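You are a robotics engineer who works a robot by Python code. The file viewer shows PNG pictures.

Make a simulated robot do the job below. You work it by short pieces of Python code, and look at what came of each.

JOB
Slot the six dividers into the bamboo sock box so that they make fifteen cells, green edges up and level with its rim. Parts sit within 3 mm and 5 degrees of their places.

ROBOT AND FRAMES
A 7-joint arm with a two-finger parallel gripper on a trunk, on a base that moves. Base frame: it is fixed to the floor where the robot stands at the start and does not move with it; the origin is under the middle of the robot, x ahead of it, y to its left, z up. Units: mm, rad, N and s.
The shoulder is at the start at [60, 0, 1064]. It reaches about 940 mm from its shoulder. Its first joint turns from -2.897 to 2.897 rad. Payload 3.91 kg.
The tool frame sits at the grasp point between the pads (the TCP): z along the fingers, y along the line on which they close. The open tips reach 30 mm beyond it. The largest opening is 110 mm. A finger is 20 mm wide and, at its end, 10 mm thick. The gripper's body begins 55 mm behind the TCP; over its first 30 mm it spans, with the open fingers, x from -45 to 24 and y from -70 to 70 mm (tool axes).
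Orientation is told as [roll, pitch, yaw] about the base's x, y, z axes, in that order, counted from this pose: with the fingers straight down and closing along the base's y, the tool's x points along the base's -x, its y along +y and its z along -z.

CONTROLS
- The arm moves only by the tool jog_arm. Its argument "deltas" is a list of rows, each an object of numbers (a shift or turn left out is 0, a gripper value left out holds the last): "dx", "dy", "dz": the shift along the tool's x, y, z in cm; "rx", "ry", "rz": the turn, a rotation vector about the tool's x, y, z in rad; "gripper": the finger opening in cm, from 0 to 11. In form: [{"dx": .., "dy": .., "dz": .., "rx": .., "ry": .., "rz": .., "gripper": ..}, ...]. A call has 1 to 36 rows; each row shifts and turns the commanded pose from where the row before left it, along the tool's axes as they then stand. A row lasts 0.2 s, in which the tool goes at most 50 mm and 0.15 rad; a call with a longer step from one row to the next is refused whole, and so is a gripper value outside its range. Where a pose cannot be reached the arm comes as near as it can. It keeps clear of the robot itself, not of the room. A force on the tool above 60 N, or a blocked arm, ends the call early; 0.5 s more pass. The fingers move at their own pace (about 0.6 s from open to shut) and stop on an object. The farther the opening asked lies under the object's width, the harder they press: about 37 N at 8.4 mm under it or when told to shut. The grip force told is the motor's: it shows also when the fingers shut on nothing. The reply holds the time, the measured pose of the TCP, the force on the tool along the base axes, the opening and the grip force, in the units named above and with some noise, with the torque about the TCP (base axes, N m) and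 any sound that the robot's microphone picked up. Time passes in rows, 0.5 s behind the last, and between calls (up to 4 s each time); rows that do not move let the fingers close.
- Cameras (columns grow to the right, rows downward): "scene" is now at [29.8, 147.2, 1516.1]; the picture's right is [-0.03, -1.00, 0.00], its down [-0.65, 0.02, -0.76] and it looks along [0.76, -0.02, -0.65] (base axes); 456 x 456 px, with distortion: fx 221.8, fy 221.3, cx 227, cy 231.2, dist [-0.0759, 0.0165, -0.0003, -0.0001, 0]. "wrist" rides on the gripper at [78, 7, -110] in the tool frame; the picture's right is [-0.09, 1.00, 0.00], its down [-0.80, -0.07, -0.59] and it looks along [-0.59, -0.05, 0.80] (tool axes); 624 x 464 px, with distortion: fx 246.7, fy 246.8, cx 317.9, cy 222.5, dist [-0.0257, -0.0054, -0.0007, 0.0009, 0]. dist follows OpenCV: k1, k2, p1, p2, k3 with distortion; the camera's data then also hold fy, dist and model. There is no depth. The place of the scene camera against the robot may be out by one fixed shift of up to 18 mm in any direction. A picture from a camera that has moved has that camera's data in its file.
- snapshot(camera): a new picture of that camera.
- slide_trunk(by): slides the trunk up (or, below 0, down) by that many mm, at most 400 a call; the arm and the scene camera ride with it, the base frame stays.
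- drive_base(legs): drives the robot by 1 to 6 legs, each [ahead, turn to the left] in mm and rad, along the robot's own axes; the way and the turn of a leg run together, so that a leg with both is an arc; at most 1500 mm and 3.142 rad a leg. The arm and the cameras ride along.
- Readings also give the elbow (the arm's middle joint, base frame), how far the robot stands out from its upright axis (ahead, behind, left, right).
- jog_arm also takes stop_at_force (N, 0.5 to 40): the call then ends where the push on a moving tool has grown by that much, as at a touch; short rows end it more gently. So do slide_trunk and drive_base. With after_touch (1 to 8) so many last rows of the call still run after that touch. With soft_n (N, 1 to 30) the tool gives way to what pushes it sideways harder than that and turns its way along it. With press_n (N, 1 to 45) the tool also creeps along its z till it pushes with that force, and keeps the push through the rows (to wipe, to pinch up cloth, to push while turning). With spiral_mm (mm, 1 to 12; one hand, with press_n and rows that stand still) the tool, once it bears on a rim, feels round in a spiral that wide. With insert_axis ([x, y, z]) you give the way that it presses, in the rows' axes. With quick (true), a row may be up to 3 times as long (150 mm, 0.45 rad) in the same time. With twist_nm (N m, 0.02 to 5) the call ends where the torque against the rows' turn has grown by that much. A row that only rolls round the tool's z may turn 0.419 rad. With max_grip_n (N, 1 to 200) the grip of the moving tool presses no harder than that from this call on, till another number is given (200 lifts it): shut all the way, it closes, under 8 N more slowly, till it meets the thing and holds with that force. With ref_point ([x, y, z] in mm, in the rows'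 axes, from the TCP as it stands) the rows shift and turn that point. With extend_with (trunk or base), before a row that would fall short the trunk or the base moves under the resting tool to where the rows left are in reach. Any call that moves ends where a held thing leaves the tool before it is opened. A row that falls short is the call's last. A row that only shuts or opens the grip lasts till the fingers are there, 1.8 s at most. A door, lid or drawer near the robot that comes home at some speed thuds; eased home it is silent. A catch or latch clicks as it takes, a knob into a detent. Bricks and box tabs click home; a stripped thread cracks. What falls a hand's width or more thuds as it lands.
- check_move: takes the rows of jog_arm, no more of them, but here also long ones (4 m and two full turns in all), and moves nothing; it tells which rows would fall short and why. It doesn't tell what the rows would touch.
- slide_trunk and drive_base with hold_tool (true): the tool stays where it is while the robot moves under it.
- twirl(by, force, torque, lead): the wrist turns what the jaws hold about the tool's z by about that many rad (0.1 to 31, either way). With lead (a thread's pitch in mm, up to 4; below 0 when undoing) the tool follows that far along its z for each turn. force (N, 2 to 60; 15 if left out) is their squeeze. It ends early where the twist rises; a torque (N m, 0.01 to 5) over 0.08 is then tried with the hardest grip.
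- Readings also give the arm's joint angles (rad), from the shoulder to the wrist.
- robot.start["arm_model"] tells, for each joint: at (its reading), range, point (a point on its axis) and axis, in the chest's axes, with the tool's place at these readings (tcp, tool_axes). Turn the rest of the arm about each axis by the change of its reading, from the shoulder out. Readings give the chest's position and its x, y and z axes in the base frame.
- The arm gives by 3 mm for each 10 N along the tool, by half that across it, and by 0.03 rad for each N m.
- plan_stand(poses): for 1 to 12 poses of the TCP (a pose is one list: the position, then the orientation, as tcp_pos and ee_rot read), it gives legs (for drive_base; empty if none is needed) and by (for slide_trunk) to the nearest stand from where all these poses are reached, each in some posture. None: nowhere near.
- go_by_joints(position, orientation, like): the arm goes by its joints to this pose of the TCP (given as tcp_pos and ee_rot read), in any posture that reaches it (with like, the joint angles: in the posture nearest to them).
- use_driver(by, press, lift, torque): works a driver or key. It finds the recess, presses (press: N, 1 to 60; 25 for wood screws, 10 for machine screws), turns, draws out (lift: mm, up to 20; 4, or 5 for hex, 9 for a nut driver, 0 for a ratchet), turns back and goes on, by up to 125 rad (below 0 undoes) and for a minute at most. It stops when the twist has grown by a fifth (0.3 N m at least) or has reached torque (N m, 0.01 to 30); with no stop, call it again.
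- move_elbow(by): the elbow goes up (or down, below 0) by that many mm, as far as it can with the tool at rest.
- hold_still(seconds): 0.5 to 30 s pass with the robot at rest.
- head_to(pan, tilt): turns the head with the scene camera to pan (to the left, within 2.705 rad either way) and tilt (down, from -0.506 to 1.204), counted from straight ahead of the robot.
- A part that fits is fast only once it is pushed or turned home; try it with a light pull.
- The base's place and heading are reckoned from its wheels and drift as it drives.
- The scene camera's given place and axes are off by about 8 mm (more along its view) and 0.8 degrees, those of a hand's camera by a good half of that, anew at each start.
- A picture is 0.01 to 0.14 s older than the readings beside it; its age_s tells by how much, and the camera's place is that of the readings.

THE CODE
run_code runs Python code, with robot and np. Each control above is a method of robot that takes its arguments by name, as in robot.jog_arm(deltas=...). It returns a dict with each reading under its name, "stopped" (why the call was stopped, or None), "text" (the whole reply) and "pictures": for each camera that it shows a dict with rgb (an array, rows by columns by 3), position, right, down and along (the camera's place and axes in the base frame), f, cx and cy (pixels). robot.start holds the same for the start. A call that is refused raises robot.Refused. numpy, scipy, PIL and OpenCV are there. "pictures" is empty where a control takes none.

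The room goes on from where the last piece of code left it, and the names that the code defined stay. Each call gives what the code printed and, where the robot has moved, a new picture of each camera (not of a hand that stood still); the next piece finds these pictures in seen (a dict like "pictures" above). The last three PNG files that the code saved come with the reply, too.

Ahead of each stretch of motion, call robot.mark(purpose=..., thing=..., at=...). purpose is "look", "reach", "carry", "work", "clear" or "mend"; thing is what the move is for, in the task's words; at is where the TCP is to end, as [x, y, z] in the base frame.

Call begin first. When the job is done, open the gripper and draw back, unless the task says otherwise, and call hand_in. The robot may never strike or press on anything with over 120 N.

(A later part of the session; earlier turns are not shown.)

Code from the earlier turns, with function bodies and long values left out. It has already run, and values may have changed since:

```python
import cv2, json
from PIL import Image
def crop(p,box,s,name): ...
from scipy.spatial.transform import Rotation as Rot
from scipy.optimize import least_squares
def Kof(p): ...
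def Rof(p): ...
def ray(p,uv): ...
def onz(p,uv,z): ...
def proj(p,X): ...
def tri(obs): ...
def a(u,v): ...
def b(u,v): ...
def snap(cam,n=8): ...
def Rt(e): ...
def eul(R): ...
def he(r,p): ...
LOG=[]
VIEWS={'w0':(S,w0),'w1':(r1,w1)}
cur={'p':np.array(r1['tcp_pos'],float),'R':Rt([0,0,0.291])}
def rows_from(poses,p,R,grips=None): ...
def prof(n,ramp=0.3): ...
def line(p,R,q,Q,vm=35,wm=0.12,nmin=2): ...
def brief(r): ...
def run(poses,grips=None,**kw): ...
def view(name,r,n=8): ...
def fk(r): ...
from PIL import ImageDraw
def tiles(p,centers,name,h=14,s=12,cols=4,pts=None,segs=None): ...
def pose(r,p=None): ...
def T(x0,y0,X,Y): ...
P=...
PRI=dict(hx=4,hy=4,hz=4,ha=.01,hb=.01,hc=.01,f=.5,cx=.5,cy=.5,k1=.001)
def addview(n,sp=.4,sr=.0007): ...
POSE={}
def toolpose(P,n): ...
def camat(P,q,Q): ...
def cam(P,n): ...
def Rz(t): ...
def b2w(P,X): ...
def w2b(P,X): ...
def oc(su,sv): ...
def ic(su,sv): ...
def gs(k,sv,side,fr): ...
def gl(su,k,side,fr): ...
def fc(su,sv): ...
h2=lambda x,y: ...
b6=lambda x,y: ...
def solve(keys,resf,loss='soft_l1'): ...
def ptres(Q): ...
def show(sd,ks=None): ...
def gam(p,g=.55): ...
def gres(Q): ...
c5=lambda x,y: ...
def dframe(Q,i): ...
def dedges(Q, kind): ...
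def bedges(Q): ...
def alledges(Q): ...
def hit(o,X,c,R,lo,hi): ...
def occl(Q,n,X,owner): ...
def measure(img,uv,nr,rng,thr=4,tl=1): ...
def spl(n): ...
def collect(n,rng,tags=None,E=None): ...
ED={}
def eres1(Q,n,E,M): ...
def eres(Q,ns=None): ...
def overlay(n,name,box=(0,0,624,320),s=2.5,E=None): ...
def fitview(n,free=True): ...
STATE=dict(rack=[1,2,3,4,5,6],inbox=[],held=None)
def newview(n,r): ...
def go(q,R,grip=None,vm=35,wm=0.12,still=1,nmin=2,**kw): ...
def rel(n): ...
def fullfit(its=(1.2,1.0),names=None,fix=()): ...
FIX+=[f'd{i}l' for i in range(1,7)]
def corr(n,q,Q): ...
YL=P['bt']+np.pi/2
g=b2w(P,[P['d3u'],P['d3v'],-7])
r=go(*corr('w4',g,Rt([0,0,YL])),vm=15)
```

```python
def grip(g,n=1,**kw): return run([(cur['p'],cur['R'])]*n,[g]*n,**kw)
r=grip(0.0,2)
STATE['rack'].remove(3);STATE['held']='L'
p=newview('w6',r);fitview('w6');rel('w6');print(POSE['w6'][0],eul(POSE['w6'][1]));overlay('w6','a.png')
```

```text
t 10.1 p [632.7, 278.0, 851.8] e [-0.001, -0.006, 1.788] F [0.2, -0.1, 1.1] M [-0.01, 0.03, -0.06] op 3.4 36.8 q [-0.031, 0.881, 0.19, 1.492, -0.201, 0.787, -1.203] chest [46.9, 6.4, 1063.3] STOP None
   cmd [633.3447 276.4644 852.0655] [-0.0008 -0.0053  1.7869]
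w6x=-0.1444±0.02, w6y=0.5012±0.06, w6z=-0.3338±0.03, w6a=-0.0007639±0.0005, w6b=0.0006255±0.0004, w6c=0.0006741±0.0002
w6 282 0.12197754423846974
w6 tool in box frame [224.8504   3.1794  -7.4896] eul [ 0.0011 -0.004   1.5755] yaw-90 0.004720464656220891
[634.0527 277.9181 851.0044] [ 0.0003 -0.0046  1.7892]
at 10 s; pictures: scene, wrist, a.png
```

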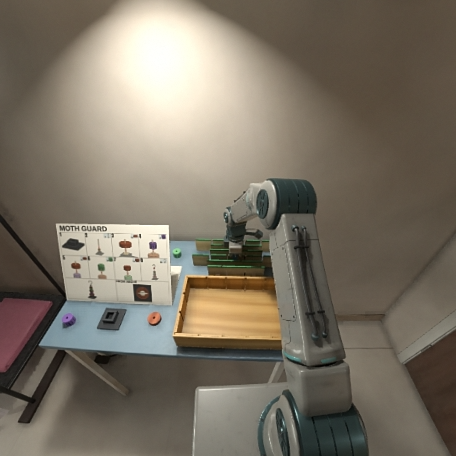

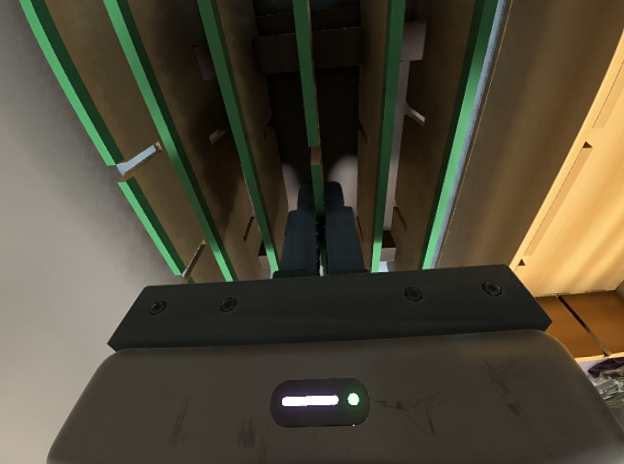

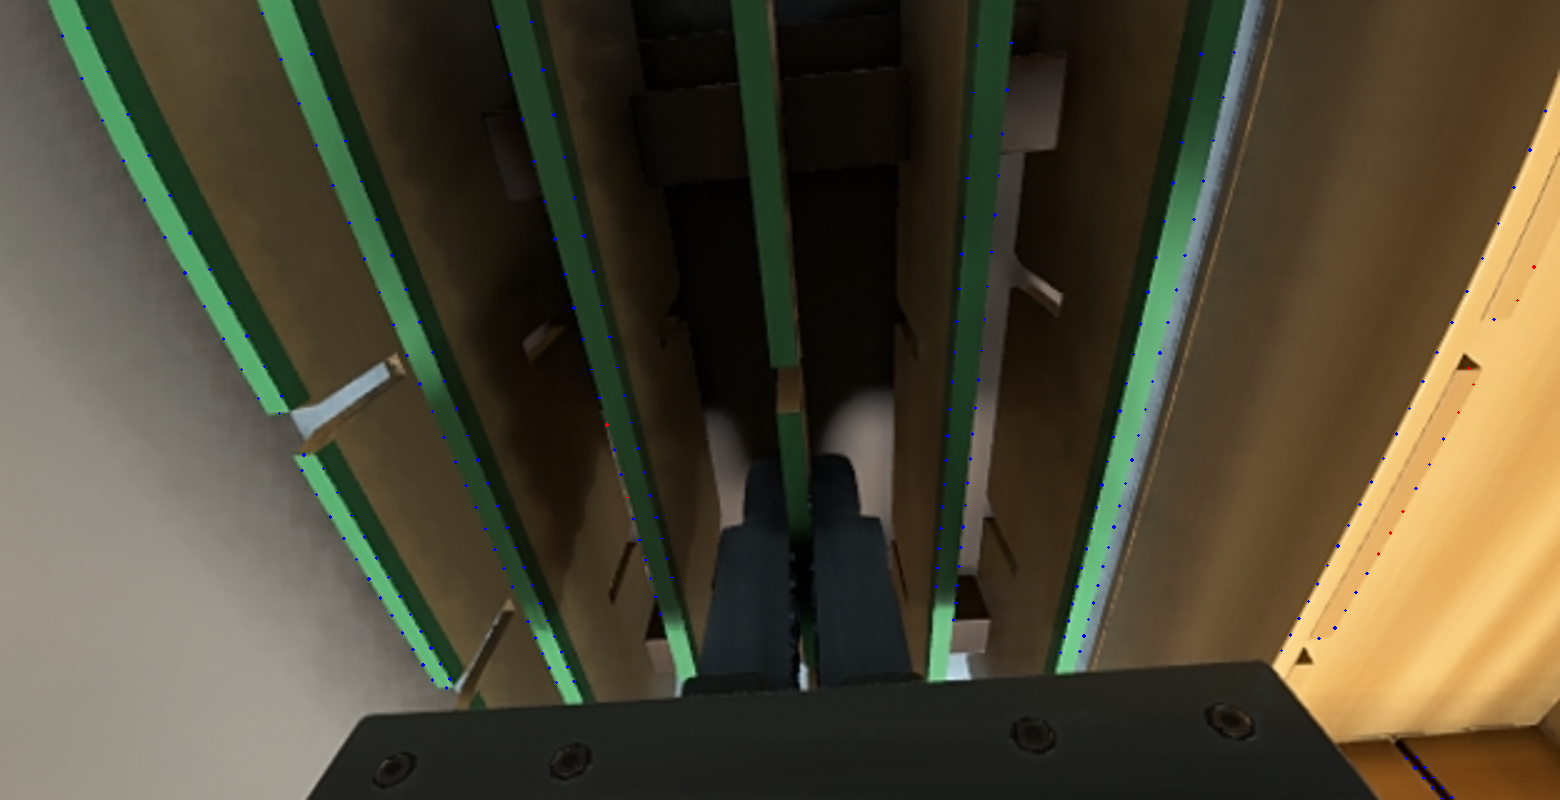

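```python
def inhand(n,i):
    q,Q=toolpose(P,n);o,R=dframe(P,i);return Q.T@(o-q),Q.T@R
def heldfit(n,G,kind,verbose=True):
    c=camat(P,np.zeros(3),np.eye(3));t=P['T']/2
    def fr(x):return G[0]+G[1]@np.array([x[0],x[1],0]),G[1]@Rz(x[2])
    pts=[]
    sgn=np.sign(G[1][0,1])
    for y in np.arange(17,84,1.5):
        if kind=='L' and 29<y<43:continue
        for s in(-1,1):pts.append(([s*t,sgn*y,0],[0,1,0],s))
    if kind=='L':
        for y in(36-P['sm']/2,36+P['sm']/2):
            for s in(-.7,0,.7):pts.append(([s,sgn*y,0],[1,0,0],0))
    x=np.zeros(3);rgb=VIEWS[n][1]['rgb']
    gr=np.clip(rgb[...,1]-np.maximum(rgb[...,0],rgb[...,2])*.5-rgb[...,0]*.5,-200,200);G3=spl(n)
    for rng in(2.5,1.5):
        o,R=fr(x);M=[]
        for X,d,s in pts:
            u=proj(c,[o+R@X,o+R@(np.array(X)+d)]);dd=u[1]-u[0];dd/=np.linalg.norm(dd);nr=np.array([-dd[1],dd[0]])
            if u[0,1]<4:continue
            m=measure(G3,u[0],nr,rng,thr=2)
            if m:M.append((*X,*(u[0]+m[0]*nr),*nr,s))
        M=np.array(M)
        def F(x):
            o,R=fr(x);return np.r_[((proj(c,M[:,:3]@R.T+o)-M[:,3:5])*M[:,5:7]).sum(1),x[1]*.01]
        s=least_squares(F,x,loss='soft_l1',f_scale=.5);x=s.x
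    if verbose:print('held: lateral,length,yaw change',x,'n',len(M),'res by side',[round(float(np.median(s.fun[:-1][M[:,7]==k])),2) for k in(-1,1)],'rms',s.fun.std().round(2),'in tool',fr(x)[0],fr(x)[1][:,1])
    return fr(x)
def where(n,G,kind):
    q,Q=toolpose(P,n) if isinstance(n,str) else n
    o=q+Q@G[0];R=Q@G[1];L=P['L'+kind]/2
    X=w2b(P,np.array([[0,-L,-69],[0,L,-69],[0,0,-69],[0,0,0]])@R.T+o)
    print('bottom ends',X[0].round(2),X[1].round(2),'bottom mid',X[2].round(2),'top mid',X[3].round(2));return X
def target(G,kind,x,ztop):
    if kind=='L':o=b2w(P,[x,0,ztop]);R=Rz(P['bt'])
    else:o=b2w(P,[0,x,ztop]);R=Rz(P['bt']-np.pi/2)
    Q=R@G[1].T;return o-Q@G[0],Q
G0=inhand('w6',3);print(G0);G=heldfit('w6',G0,'L');where('w6',G,'L')
OFF=np.array([0.7,0.1,-0.5])
def smooth(way,vm=30,wm=.13,rad=25):
    """way: list of (p,R); polyline with rounded corners, eased at both ends"""
    pts=[(cur['p'],cur['R'])]+way;R0_=cur['R'];k=vm/wm
    X=np.array([np.r_[p,k*Rot.from_matrix(R@R0_.T).as_rotvec()] for p,R in pts]);D=[X[0]]
    for i in range(1,len(X)-1):
        a=X[i-1]-X[i];b=X[i+1]-X[i];ra=rad[i-1] if hasattr(rad,'__len__') else rad
        A=X[i]+a*min(.5 if i>1 else 1,ra/np.linalg.norm(a[:3]));B=X[i]+b*min(.5 if i<len(X)-2 else 1,ra/np.linalg.norm(b[:3]))
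        for t in np.linspace(0,1,12):D.append((1-t)**2*A+2*t*(1-t)*X[i]+t*t*B)
    D=np.array(D+[X[-1]]);d=np.diff(D,axis=0);s=np.r_[0,np.cumsum(np.maximum(np.linalg.norm(d[:,:3],axis=1),np.linalg.norm(d[:,3:],axis=1))+1e-9)]
    n=3
    while np.diff(np.r_[0,prof(n,.25)]).max()*s[-1]>vm:n+=1
    Y=np.array([np.interp(prof(n,.25)*s[-1],s,D[:,j]) for j in range(6)]).T
    return [(y[:3],Rot.from_rotvec(y[3:]/k).as_matrix()@R0_) for y in Y]
def flat(G):
    # the pads set the divider's plane: keep only its turn within that plane
    a=G[1][:,1].copy();a[1]=0;a/=np.linalg.norm(a);x=np.array([0,np.sign(G[1][1,0]),0]);return np.array([G[0][0],0,G[0][2]]),np.array([x,a,np.cross(x,a)]).T
G=flat(G)
q,Q=target(G,'L',-36,69+7)
robot.mark(purpose='carry',thing='long divider',at=target(G,'L',-36,0)[0].tolist())
up,_=target(G,'L',P['d3u'],69+22);ov,_=target(G,'L',-36,69+20)
L=smooth([(up-OFF,Q),(ov-OFF,Q),(q-OFF,Q)],vm=28,rad=[25,20]);print(np.array([w2b(P,l[0]) for l in L]).round(1))
r=run(L+[L[-1]])
p=newview('w7',r);fitview('w7');rel('w7');G7=heldfit('w7',G,'L');where('w7',G7,'L');overlay('w7','a.png')
s7=snap('scene');crop(s7,(160,225,310,365),7,'b.png')
```

```text
(array([ 3.3283, -0.0428, -5.9928]), array([[ 0.0048, -1.    , -0.004 ],
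       [-1.    , -0.0048,  0.0011],
       [-0.0011,  0.004 , -1.    ]]))
held: lateral,length,yaw change [-0.2871  0.0412  0.0084] n 68 res by side [-0.0, -0.06] rms 0.56 in tool [ 3.2857  0.2442 -5.9923] [-1.      0.0035  0.004 ]
bottom ends [ 226.13 -181.77  -70.51] [223.13 181.51 -70.51] bottom mid [224.63  -0.13 -70.51] top mid [224.63  -0.13  -1.51]
[[223.9   1.5  -0.9]
 [224.    1.8  13.9]
 [224.    2.3  36.1]
 [224.    2.9  62.2]
 [211.1   3.3  83.5]
 [184.6   3.4  85.2]
 [157.9   3.4  85. ]
 [131.3   3.4  84.8]
 [104.6   3.4  84.6]
 [ 77.9   3.4  84.4]
 [ 51.3   3.4  84.2]
 [ 24.6   3.4  84. ]
 [ -1.6   3.4  83.8]
 [-23.7   3.4  83.1]
 [-35.7   3.4  75.6]
 [-36.7   3.4  70.5]]
t 14.0 p [379.2, 220.6, 927.5] e [-0.001, -0.006, 1.788] F [-0.3, -0.1, -1.7] M [-0.02, 0.0, 0.0] op 3.4 36.8 q [-0.075, 0.276, 0.279, 2.374, -0.147, 0.504, -1.026] chest [46.8, 6.4, 1063.3] STOP None
   cmd [378.299  222.964  928.6812] [-0.     -0.004   1.7851]
w7x=-0.04855±0.05, w7y=-0.2814±0.06, w7z=-0.3747±0.05, w7a=-0.0008542±0.0004, w7b=0.001852±0.0003, w7c=0.0007609±0.0002
w7 537 0.0773719915545959
w7 tool in box frame [-36.6188   0.8706  67.8481] eul [ 0.0017 -0.0045  1.5757] yaw-90 0.004905819950873358
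held: lateral,length,yaw change [-0.1096  0.0012  0.0028] n 76 res by side [-0.19, 0.13] rms 0.37 in tool [ 3.2845  0.1096 -5.9923] [-1.      0.0028  0.004 ]
bottom ends [ -35.42 -184.05    4.73] [-38.22 179.24   4.92] bottom mid [-36.82  -2.41   4.83] top mid [-36.7   -2.44  73.83]
at 14 s; pictures: scene, wrist, a.png, b.png
```

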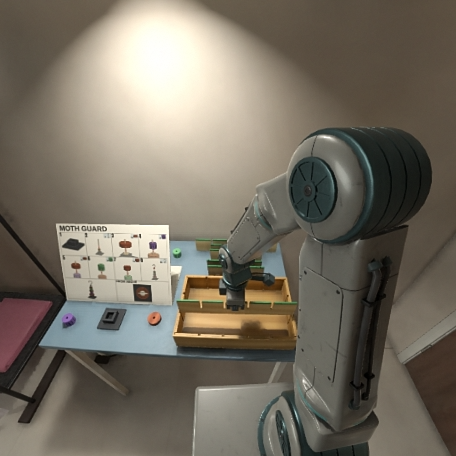

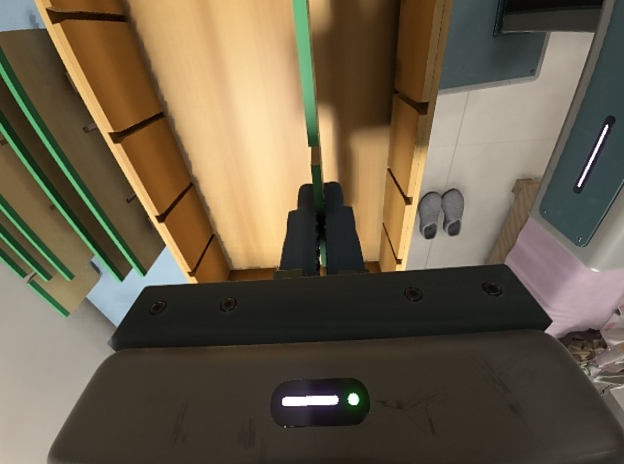

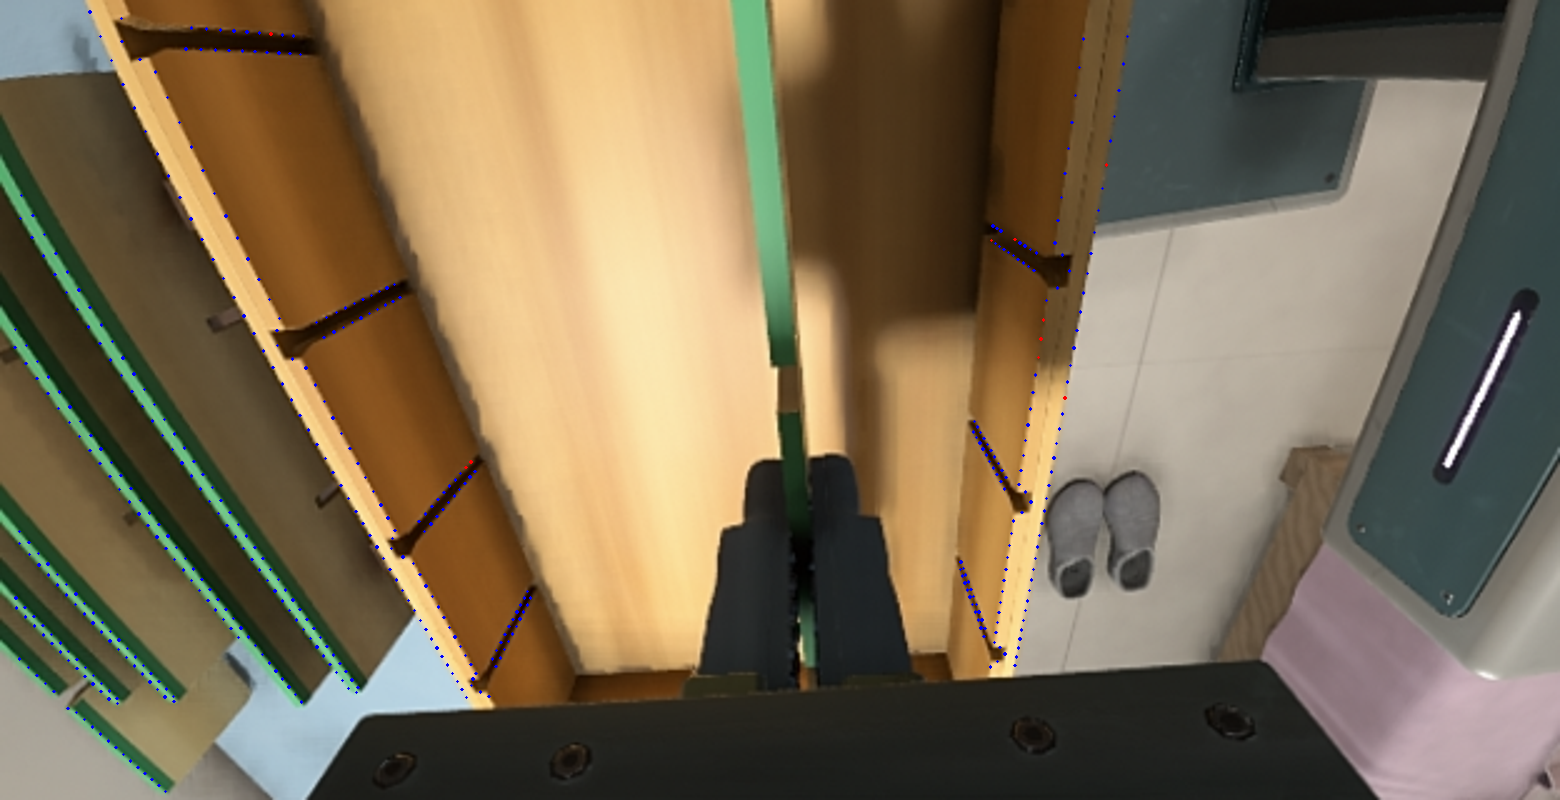

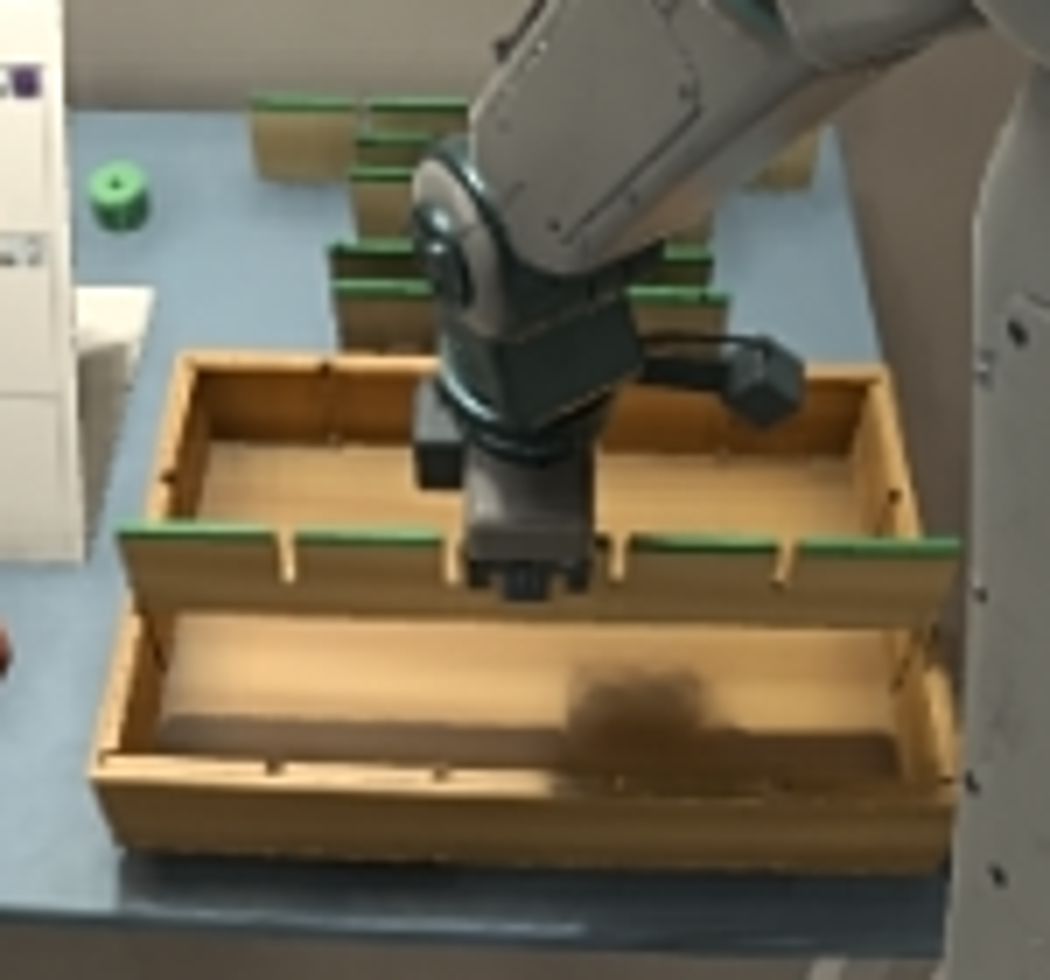

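```python
NV=[7]
def look(r,kind=None,G=None):
    NV[0]+=1;n=f'w{NV[0]}';newview(n,r);fitview(n);q,Q=rel(n)
    print('   seen-cmd (box axes)',(Rz(-P['bt'])@(q-cur['p'])).round(2),(Rz(-P['bt'])@Rot.from_matrix(Q@cur['R'].T).as_rotvec()).round(4))
    if kind:where(n,G,kind)
    return n
r=robot.hold_still(seconds=1.0);brief(r);n=look(r,'L',G)
tiles(VIEWS[n][1],[(301,15),(305,60),(309,105),(314,150)],'a.png')
```

```text
t 15.0 p [379.2, 220.6, 927.5] e [-0.001, -0.006, 1.788] F [0.6, 0.7, -1.4] M [-0.01, -0.02, 0.0] op 3.4 36.8 q [-0.075, 0.276, 0.279, 2.374, -0.147, 0.504, -1.026] chest [46.8, 6.4, 1063.3] STOP None
w8x=-0.09514±0.05, w8y=-0.1555±0.06, w8z=-0.7053±0.05, w8a=-0.0006433±0.0004, w8b=0.001661±0.0003, w8c=0.001017±0.0002
w8 534 0.0707097423094198
w8 tool in box frame [-36.6376   1.0036  67.5175] eul [ 0.0015 -0.0047  1.576 ] yaw-90 0.0051625133648709465
   seen-cmd (box axes) [ 0.07 -2.36 -3.  ] [0.0007 0.0015 0.0052]
bottom ends [ -35.78 -183.91    4.37] [-37.65 179.38   4.62] bottom mid [-36.71  -2.26   4.49] top mid [-36.61  -2.31  73.49]
at 15 s; pictures: scene, wrist, a.png
```

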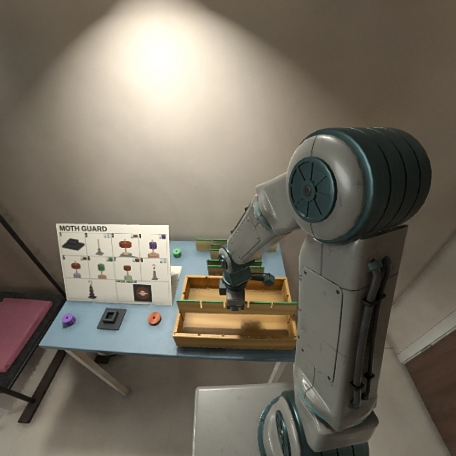

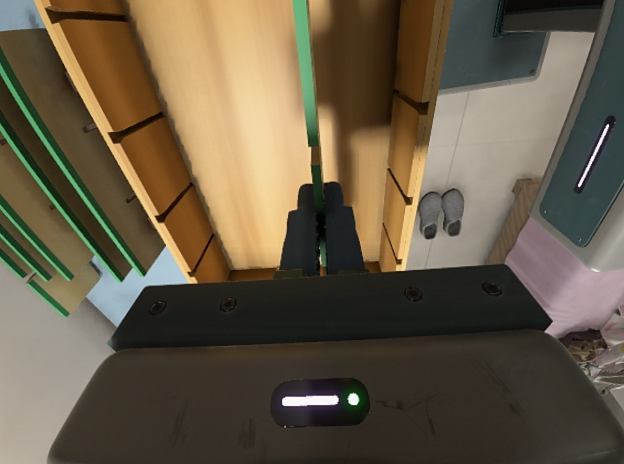

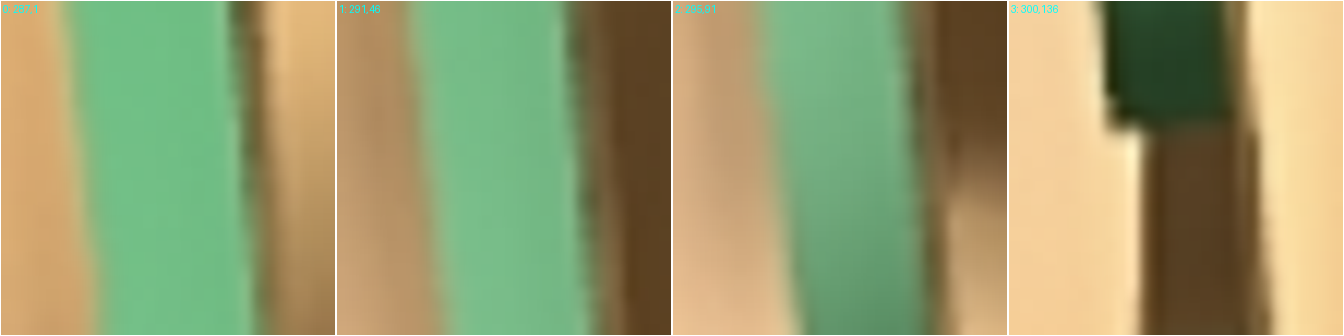

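```python
q,Q=target(G,'L',-36,69+2.5)
c=corr(n,q,Q)
r=go(*c,vm=5);n=look(r,'L',G)
```

```text
t 15.6 p [379.8, 224.6, 926.0] e [0.002, -0.003, 1.78] F [0.0, -0.1, 0.1] M [0.0, 0.01, 0.02] op 3.4 36.2 q [-0.084, 0.283, 0.278, 2.367, -0.148, 0.508, -1.011] chest [46.8, 6.4, 1063.3] STOP None
   cmd [378.4315 225.353  926.6846] [-0.0015 -0.0033  1.78  ]
w9x=0.7744±0.05, w9y=-0.1994±0.05, w9z=0.0254±0.05, w9a=0.0006927±0.0004, w9b=-0.001432±0.0003, w9c=-0.001241±0.0002
w9 540 0.07408222744699505
w9 tool in box frame [-35.0573   3.9363  67.1665] eul [ 0.0015 -0.0039  1.5667] yaw-90 -0.004063890178537033
   seen-cmd (box axes) [ 1.01 -1.73 -1.36] [0.0006 0.003  0.0011]
bottom ends [ -35.9  -181.03    4.17] [-34.43 182.27   4.13] bottom mid [-35.16   0.62   4.15] top mid [-35.06   0.63  73.15]
at 16 s; pictures: scene, wrist
```

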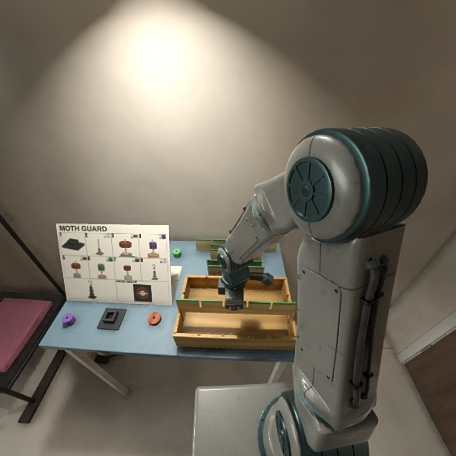

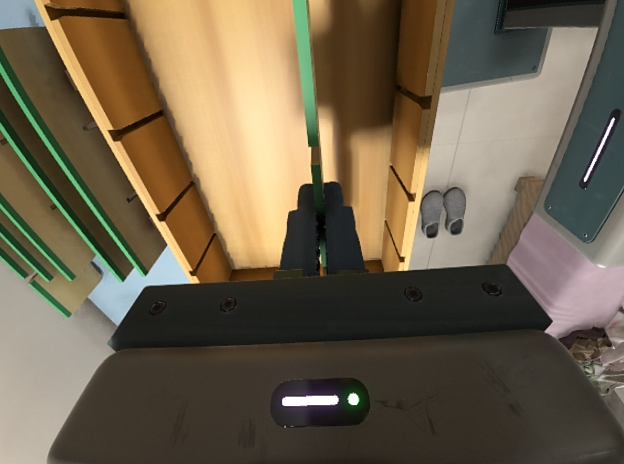

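```python
def bv(u,v,z): return Rz(P['bt'])@np.array([u,v,z],float)
def down(first,steps,dyaw=0,R=None,still=1,**kw):
    p=cur['p']+first;R=Rz(dyaw)@(cur['R'] if R is None else R);L=[(p,R)]
    for s in steps:p=p+[0,0,-s];L.append((p,R))
    return run(L+[L[-1]]*still,**kw)
r=down(bv(-.5,-.3,-1.5),[2,2,2,2,2,2.5],still=2,stop_at_force=4);print(r['text'][-300:]);n=look(r,'L',G);heldfit(n,G,'L')
s=snap('scene');crop(s,(160,255,310,365),7,'b.png')
```

```text
t 17.5 p [378.5, 224.8, 917.3] e [0.002, -0.005, 1.781] F [-0.2, -0.4, -0.5] M [0.03, 0.0, -0.01] op 3.4 36.6 q [-0.094, 0.305, 0.269, 2.374, -0.164, 0.476, -0.995] chest [46.8, 6.3, 1063.3] STOP stopped in row 7: the force on the tool changed by as much as was asked; the commanded pose now lies on the row's line, as far along as the tool got
   cmd [378.5 224.8 917.3] [ 0.002 -0.005  1.781]
, 258.0]
chest position: [46.8, 6.3, 1063.3]
chest axes: [[0.958, 0.2868, 0.0], [-0.2868, 0.958, 0.0], [0.0, 0.0, 1.0]]
head pan, tilt: [-0.026, 0.707]
stopped in row 7: the force on the tool changed by as much as was asked; the commanded pose now lies on the row's line, as far along as the tool got
w10x=0.1839±0.05, w10y=-0.7026±0.05, w10z=-0.6575±0.05, w10a=-0.0008711±0.0004, w10b=0.0008807±0.0004, w10c=-0.001001±0.0002
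w10 503 0.07760417757184615
w10 tool in box frame [-36.0285   3.9297  57.7908] eul [ 0.0017 -0.0047  1.5671] yaw-90 -0.0036633972814530402
   seen-cmd (box axes) [ 0.09 -1.18 -1.35] [-0.0003 -0.0003  0.0005]
bottom ends [ -36.81 -180.98   -5.35] [-35.48 182.31  -5.11] bottom mid [-36.15   0.66  -5.23] top mid [-36.03   0.62  63.77]
held: lateral,length,yaw change [-0.1116 -0.0248  0.0037] n 74 res by side [-0.19, 0.12] rms 0.33 in tool [ 3.3105  0.1116 -5.9924] [-1.      0.0037  0.004 ]
at 17 s; pictures: scene, wrist, b.png
```

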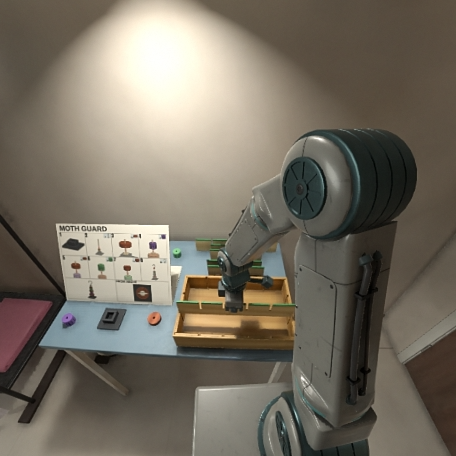

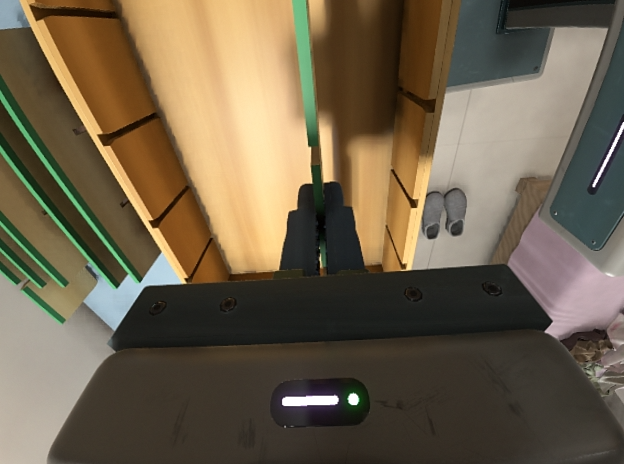

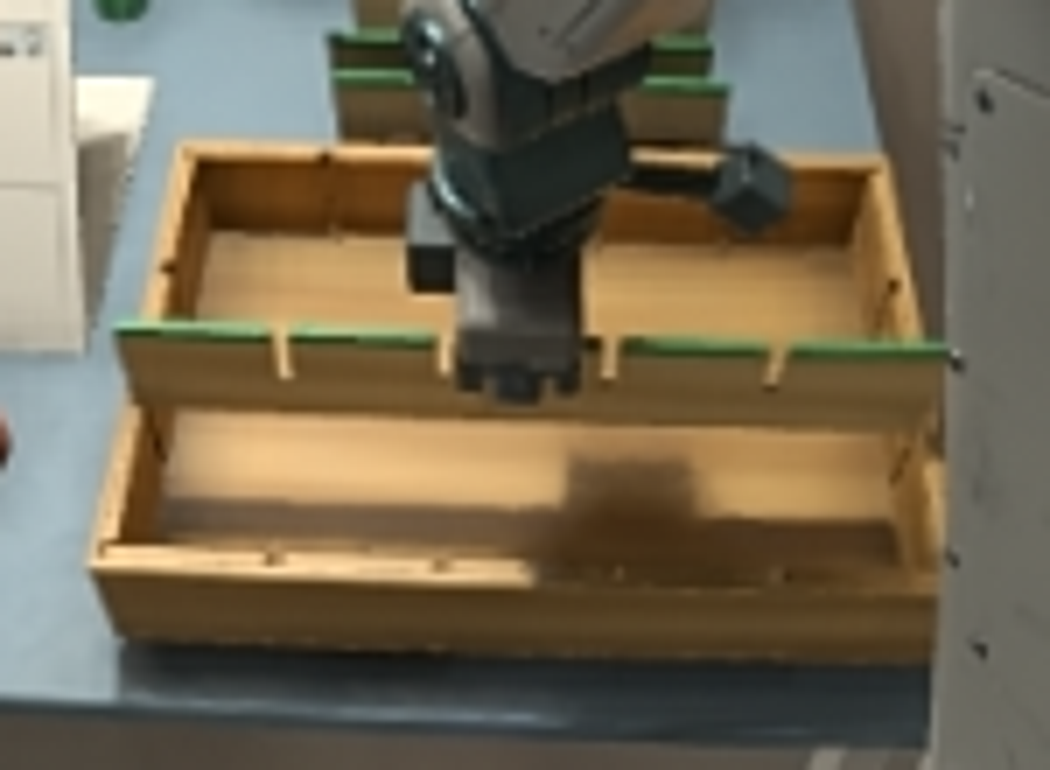

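```python
def rectify(n,o,ex,ey,xr,yr,s=8):
    c=cam(P,n) if isinstance(n,str) else n;img=VIEWS[n][1]['rgb'] if isinstance(n,str) else n['rgb']
    xs=np.arange(xr[0],xr[1],1/s);ys=np.arange(yr[0],yr[1],1/s);XX,YY=np.meshgrid(xs,ys)
    uv=proj(c,b2w(P,np.array(o)+XX.reshape(-1,1)*np.array(ex)+YY.reshape(-1,1)*np.array(ey))).reshape(*XX.shape,2).astype(np.float32)
    a=cv2.remap(img.astype(np.float32),uv[...,0],uv[...,1],cv2.INTER_CUBIC);im=Image.fromarray((255*(np.clip(a,0,255)/255)**.75).astype(np.uint8));d=ImageDraw.Draw(im)
    for x in range(int(np.ceil(xr[0]/10))*10,int(xr[1]),10):
        d.text(((x-xr[0])*s+2,0),str(x),fill=(255,0,0))
        for y in range(int(np.ceil(yr[0]/10))*10,int(yr[1]),10):
            X,Y=(x-xr[0])*s,(y-yr[0])*s;d.ellipse((X-1,Y-1,X+1,Y+1),fill=(255,0,0));d.text((0,Y),str(y),fill=(255,0,0))
    return im
def hcat(ims,name):
    o=Image.new('RGB',(sum(i.width+4 for i in ims),max(i.height for i in ims)));x=0
    for i in ims:o.paste(i,(x,0));x+=i.width+4
    o.save(name)
hcat([rectify('w3',[313,0,-1.5],[0,1,0],[0,0,-1],(-192,-152),(-5,85)),rectify('w2',[223,0,-1.5],[0,1,0],[0,0,-1],(-192,-152),(-5,85)),rectify('w1',[223,0,-1.5],[0,1,0],[0,0,-1],(-192,-152),(-5,85)),rectify('w1',[163,0,-1.5],[0,1,0],[0,0,-1],(20,120),(-5,85))],'a.png')
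hcat([rectify('w10',[106,0,0],[0,1,0],[0,0,-1],(-56,-16),(-5,85)),rectify('w10',[-106,0,0],[0,1,0],[0,0,-1],(-56,-16),(-5,85)),rectify('w5',[313,0,-1.5],[0,1,0],[0,0,-1],(-56,-16),(-5,85)),rectify('w5',[167,0,-1.5],[0,1,0],[0,0,-1],(-56,-16),(-5,85))],'b.png')
```

```text
at 17 s; pictures: a.png, b.png
```

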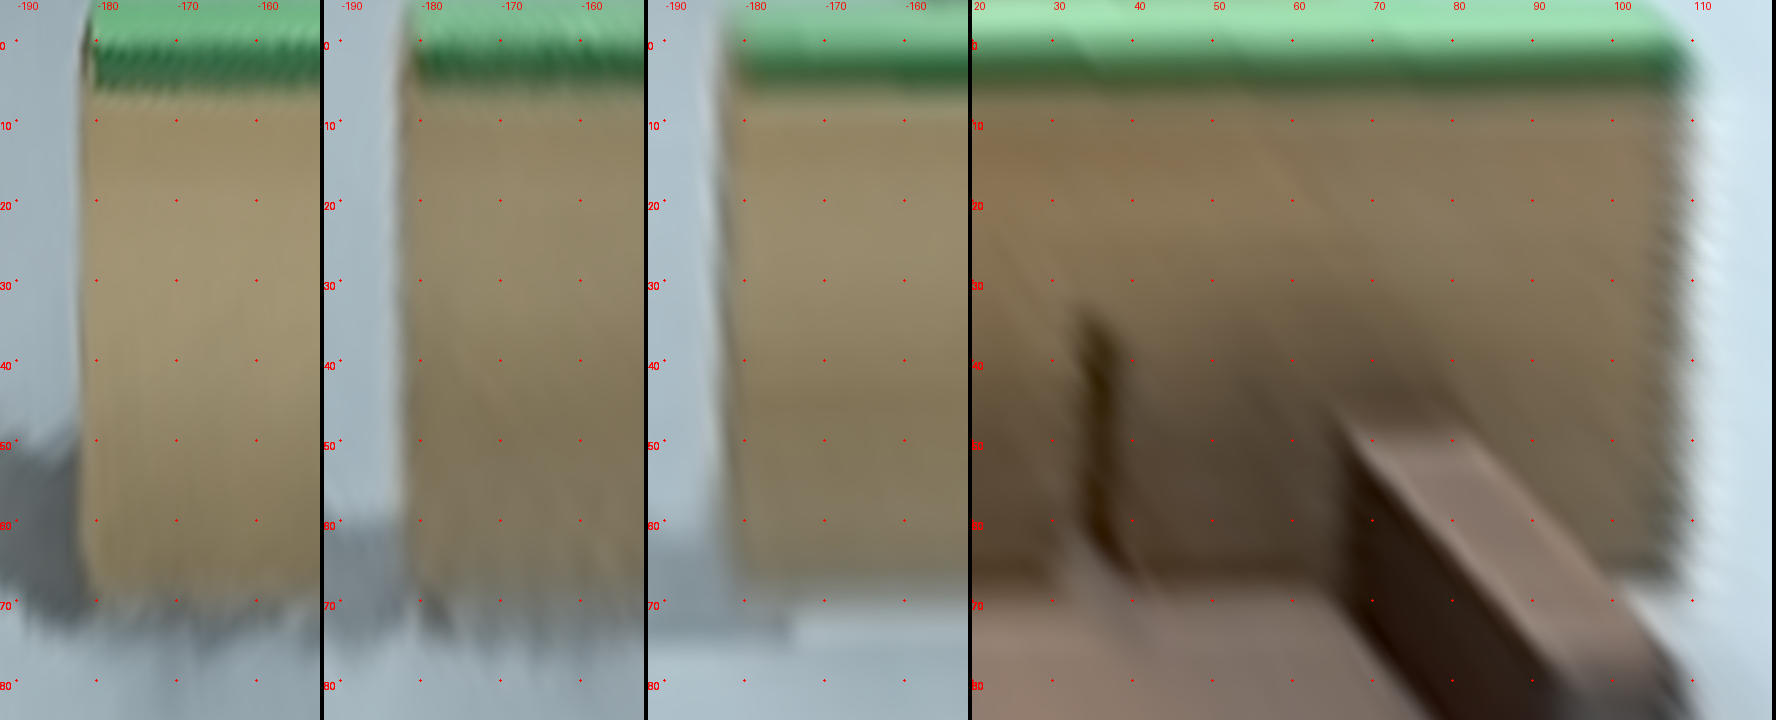

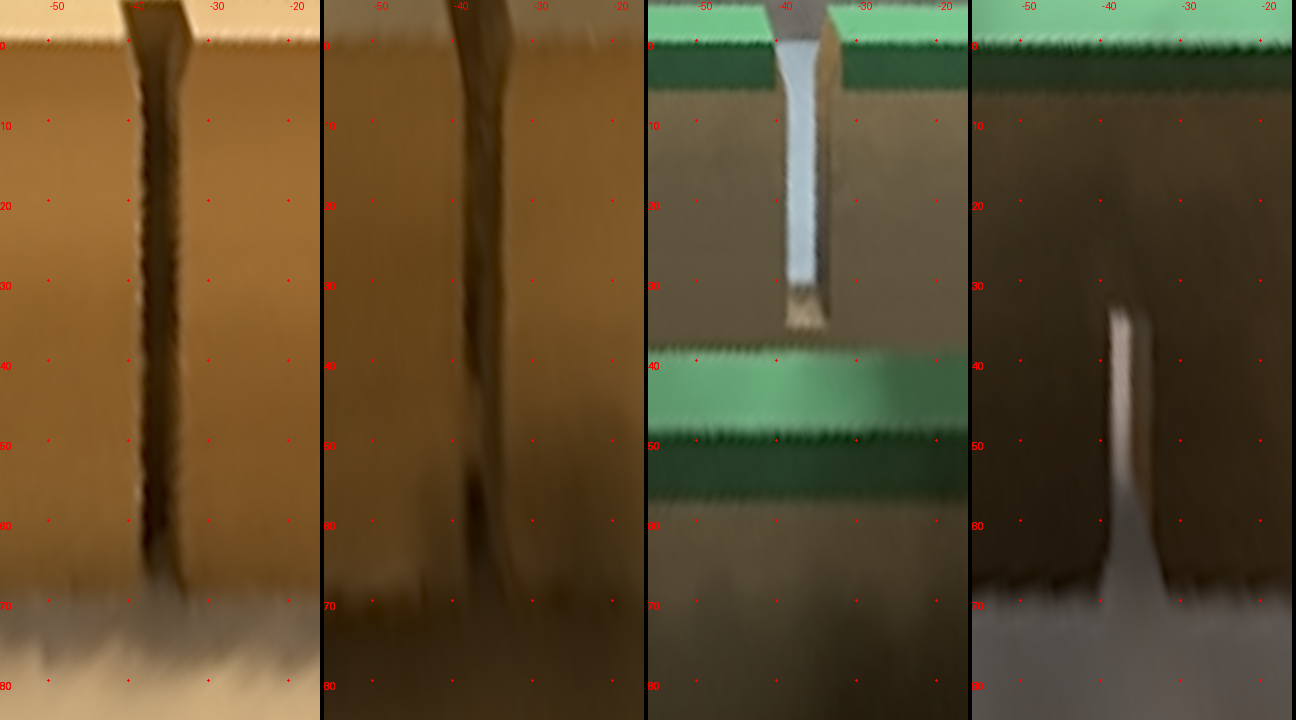

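```python
cur['p']=np.array([378.0,224.95,917.3]);cur['R']=LOG[-2][1].copy();print(eul(cur['R']))
def run(poses,grips=None,**kw):
    rows=rows_from(poses,cur['p'],cur['R'],grips)
    r=robot.jog_arm(deltas=rows,**kw)
    if r['stopped']:
        q=pose(r)[0]-np.array([.6,.1,0]);A=[(cur['p'],cur['R'])]+list(poses);best=None
        for (a,Ra),(b,Rb) in zip(A[:-1],A[1:]):
            d=b-a;t=np.clip((q-a)@d/(d@d+1e-9),0,1);x=a+t*d;e=np.linalg.norm(x-q)
            if best is None or e<best[0]:best=(e,x,Ra@Rot.from_rotvec(t*Rot.from_matrix(Ra.T@Rb).as_rotvec()).as_matrix())
        cur['p'],cur['R']=best[1:]
    else: cur['p'],cur['R']=poses[-1]
    LOG.append((cur['p'].copy(),cur['R'].copy(),r));brief(r)
    for l in r['text'].split('\n'):
        if 'mean' in l or 'sound' in l or 'hear' in l:print('  ',l)
    return r
r=down(bv(0.1,-.5,-2),[3,4,5,5,5,5],dyaw=.002,still=0,stop_at_force=10);n=look(r,'L',G);_=heldfit(n,G,'L')
s=snap('scene');crop(s,(160,255,310,365),7,'b.png')
```

```text
[-0.0015 -0.0033  1.78  ]
t 19.3 p [379.4, 223.8, 888.6] e [0.002, -0.005, 1.781] F [0.7, -3.1, 0.9] M [0.07, 0.05, 0.0] op 3.4 37.4 q [-0.129, 0.384, 0.23, 2.384, -0.213, 0.389, -0.949] chest [46.9, 6.0, 1063.4] STOP None
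w11x=-0.5031±0.05, w11y=-0.1244±0.04, w11z=-0.2305±0.05, w11a=-0.0004696±0.0004, w11b=0.001179±0.0004, w11c=0.00115±0.0002
w11 382 0.08501642445636604
w11 tool in box frame [-35.96     3.8357  29.3976] eul [ 0.0025 -0.0052  1.5672] yaw-90 -0.0036153586872209598
   seen-cmd (box axes) [ 0.52 -1.03 -0.74] [ 0.0019  0.0039 -0.0004]
bottom ends [ -36.78 -181.05  -33.84] [-35.47 182.25 -33.41] bottom mid [-36.13   0.6  -33.63] top mid [-35.96   0.52  35.37]
held: lateral,length,yaw change [-0.0631 -0.079   0.0035] n 78 res by side [-0.17, 0.06] rms 0.31 in tool [ 3.3647  0.0631 -5.9926] [-1.      0.0035  0.004 ]
at 19 s; pictures: scene, wrist, b.png
```

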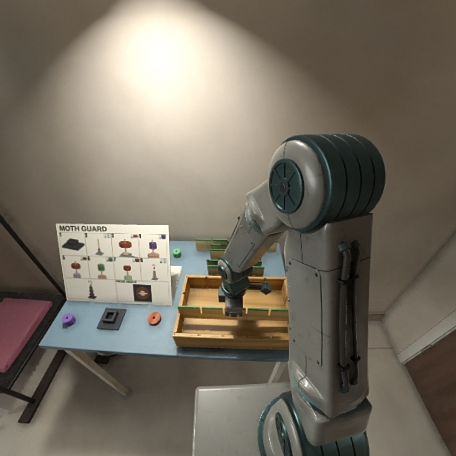

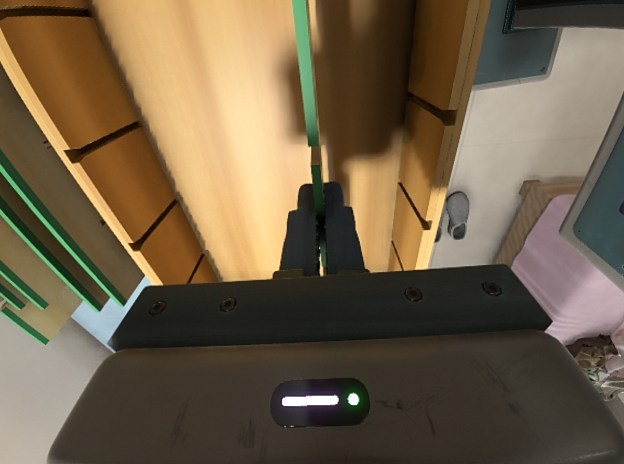

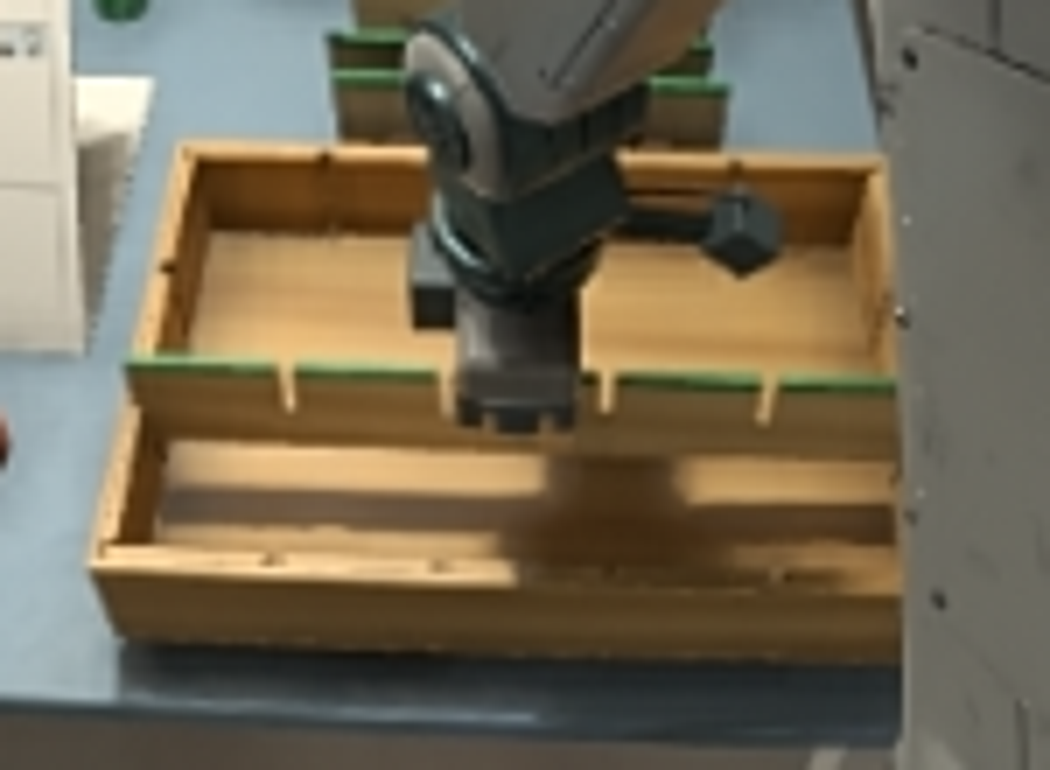

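```python
r=down(bv(0,-.7,-4),[5,5,5,5,4,3,2,1.5,1.5,1],still=1,stop_at_force=10);n=look(r);Gn=heldfit(n,G,'L');_=where(n,Gn,'L')
s=snap('scene');crop(s,(160,255,310,365),7,'b.png')
```

```text
t 21.8 p [378.7, 223.5, 854.7] e [0.002, -0.003, 1.781] F [-1.6, -2.8, 6.3] M [0.13, 0.05, 0.16] op 3.4 36.7 q [-0.185, 0.483, 0.171, 2.386, -0.265, 0.29, -0.901] chest [45.0, 7.3, 1064.4] STOP None
w12x=1.461±0.07, w12y=-1.06±0.07, w12z=-1.34±0.06, w12a=0.001823±0.0006, w12b=-0.001503±0.0007, w12c=0.002459±0.0006
w12 187 0.09350251725726813
w12 tool in box frame [-35.8364   4.2933  -5.6503] eul [ 0.0009 -0.0048  1.571 ] yaw-90 0.0001730074075283472
   seen-cmd (box axes) [0.64 0.13 1.21] [0.0014 0.0023 0.0033]
held: lateral,length,yaw change [-0.0057 -0.073   0.0036] n 78 res by side [-0.14, 0.12] rms 0.27 in tool [ 3.3587  0.0057 -5.9926] [-1.      0.0036  0.004 ]
bottom ends [ -35.21 -180.69  -68.81] [-36.58 182.6  -68.54] bottom mid [-35.9    0.96 -68.67] top mid [-35.84   0.91   0.33]
at 22 s; pictures: scene, wrist, b.png
```

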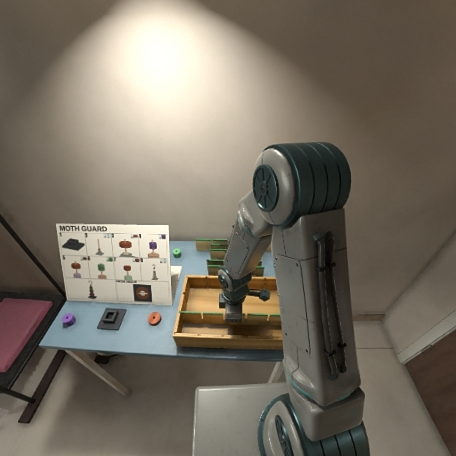

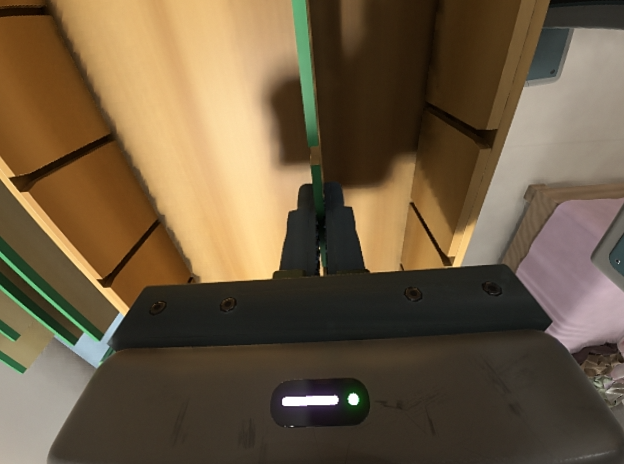

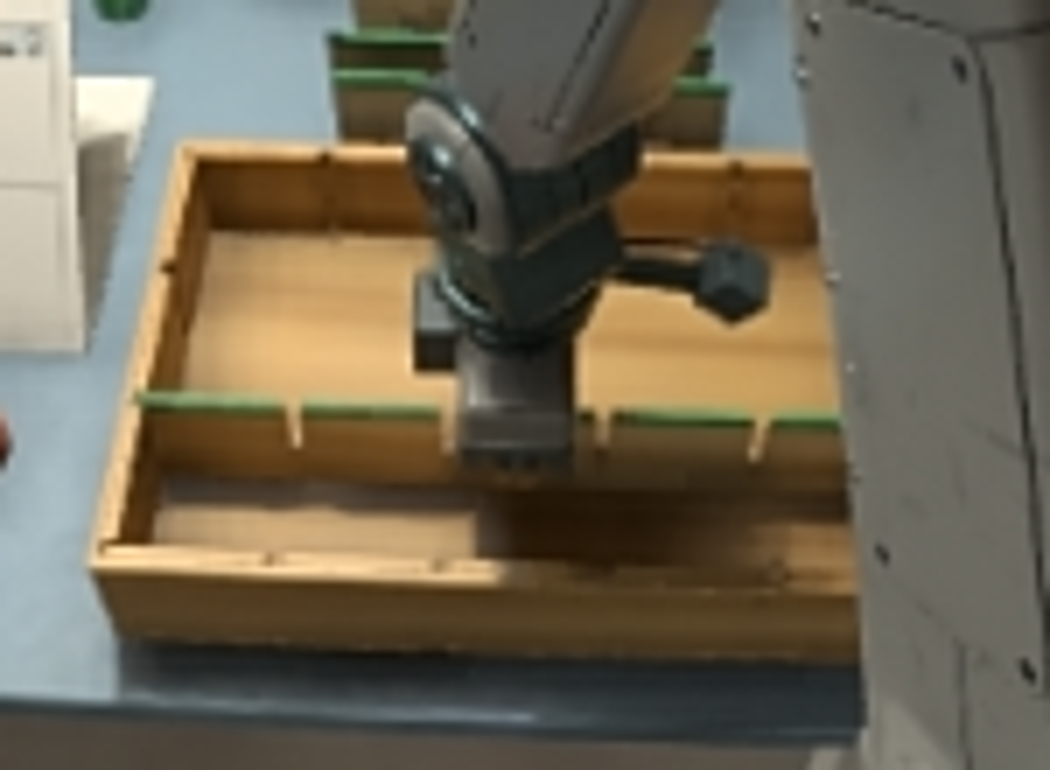

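```python
RG=Rt([0,0,P['bt']+np.pi/2-.002])
def release_and_reach(i,slot,name):
    here=w2b(P,cur['p'])
    robot.mark(purpose='clear',thing=('long' if slot[0]=='L' else 'short')+' divider',at=b2w(P,[here[0],here[1],65]).tolist())
    r=grip(1.6,1)
    STATE['held']=None;STATE['inbox'].append(slot)
    assert r['opening']>13
    g=b2w(P,[P[f'd{i}u'],P[f'd{i}v'],-7])
    robot.mark(purpose='reach',thing=name,at=g.tolist())
    R=Rz(P[f'd{i}t'])@RG
    L=smooth([(b2w(P,[here[0],here[1],68]),cur['R']),(g+[0,0,77]-OFF,R),(g-OFF,R)],vm=26,rad=[22,22])
    print(np.array([np.r_[w2b(P,l[0]),eul(l[1])[2]] for l in L]).round(2))
    return L
L=release_and_reach(6,('L',-36),'long divider')
r=run(L+[L[-1]]);n=look(r);overlay(n,'a.png')
s=snap('scene');crop(s,(160,225,310,365),7,'b.png')
```

```text
t 23.2 p [378.7, 223.6, 854.6] e [0.0, -0.003, 1.781] F [-0.7, 0.5, 0.5] M [-0.01, -0.03, 0.04] op 16.3 0.2 q [-0.183, 0.48, 0.171, 2.388, -0.265, 0.288, -0.901] chest [45.5, 7.7, 1064.2] STOP None
   mean force: [-0.06, -0.32, 0.32]
[[-36.48   4.16  -3.35   1.78]
 [-36.48   4.16   6.93   1.78]
 [-36.48   4.16  23.2    1.78]
 [-36.48   4.16  44.27   1.78]
 [-27.21   4.06  65.32   1.78]
 [ -1.93   3.76  68.25   1.78]
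 [ 23.86   3.46  68.43   1.78]
 [ 49.65   3.16  68.61   1.78]
 [ 75.43   2.86  68.8    1.78]
 [101.22   2.56  68.98   1.78]
 [127.01   2.26  69.17   1.78]
 [152.79   1.96  69.35   1.78]
 [178.58   1.65  69.53   1.78]
 [204.37   1.35  69.72   1.78]
 [230.15   1.05  69.9    1.78]
 [255.94   0.75  70.08   1.78]
 [281.73   0.45  70.27   1.78]
 [306.72   0.16  66.59   1.78]
 [314.27   0.07  44.63   1.78]
 [314.27   0.07  23.56   1.78]
 [314.27   0.07   7.29   1.78]
 [314.27   0.07  -2.99   1.78]
 [314.27   0.07  -6.5    1.78]]
t 28.1 p [721.5, 297.2, 850.6] e [0.002, -0.003, 1.781] F [0.3, 0.7, 0.6] M [0.0, 0.01, 0.01] op 16.3 0.0 q [-0.017, 1.11, 0.229, 1.011, -0.232, 1.045, -1.251] chest [46.1, 6.0, 1064.3] STOP None
w13x=0.6968±0.05, w13y=0.7639±0.09, w13z=0.02742±0.1, w13a=-0.0001119±0.0008, w13b=-0.000743±0.0007, w13c=0.001714±0.0004
w13 213 0.12300630132407422
w13 tool in box frame [314.759    2.2735  -7.1966] eul [ 0.002  -0.0034  1.5683] yaw-90 -0.0024785993511327042
   seen-cmd (box axes) [ 0.49  2.2  -0.7 ] [ 0.0034  0.002  -0.0007]
at 28 s; pictures: scene, wrist, a.png, b.png
```

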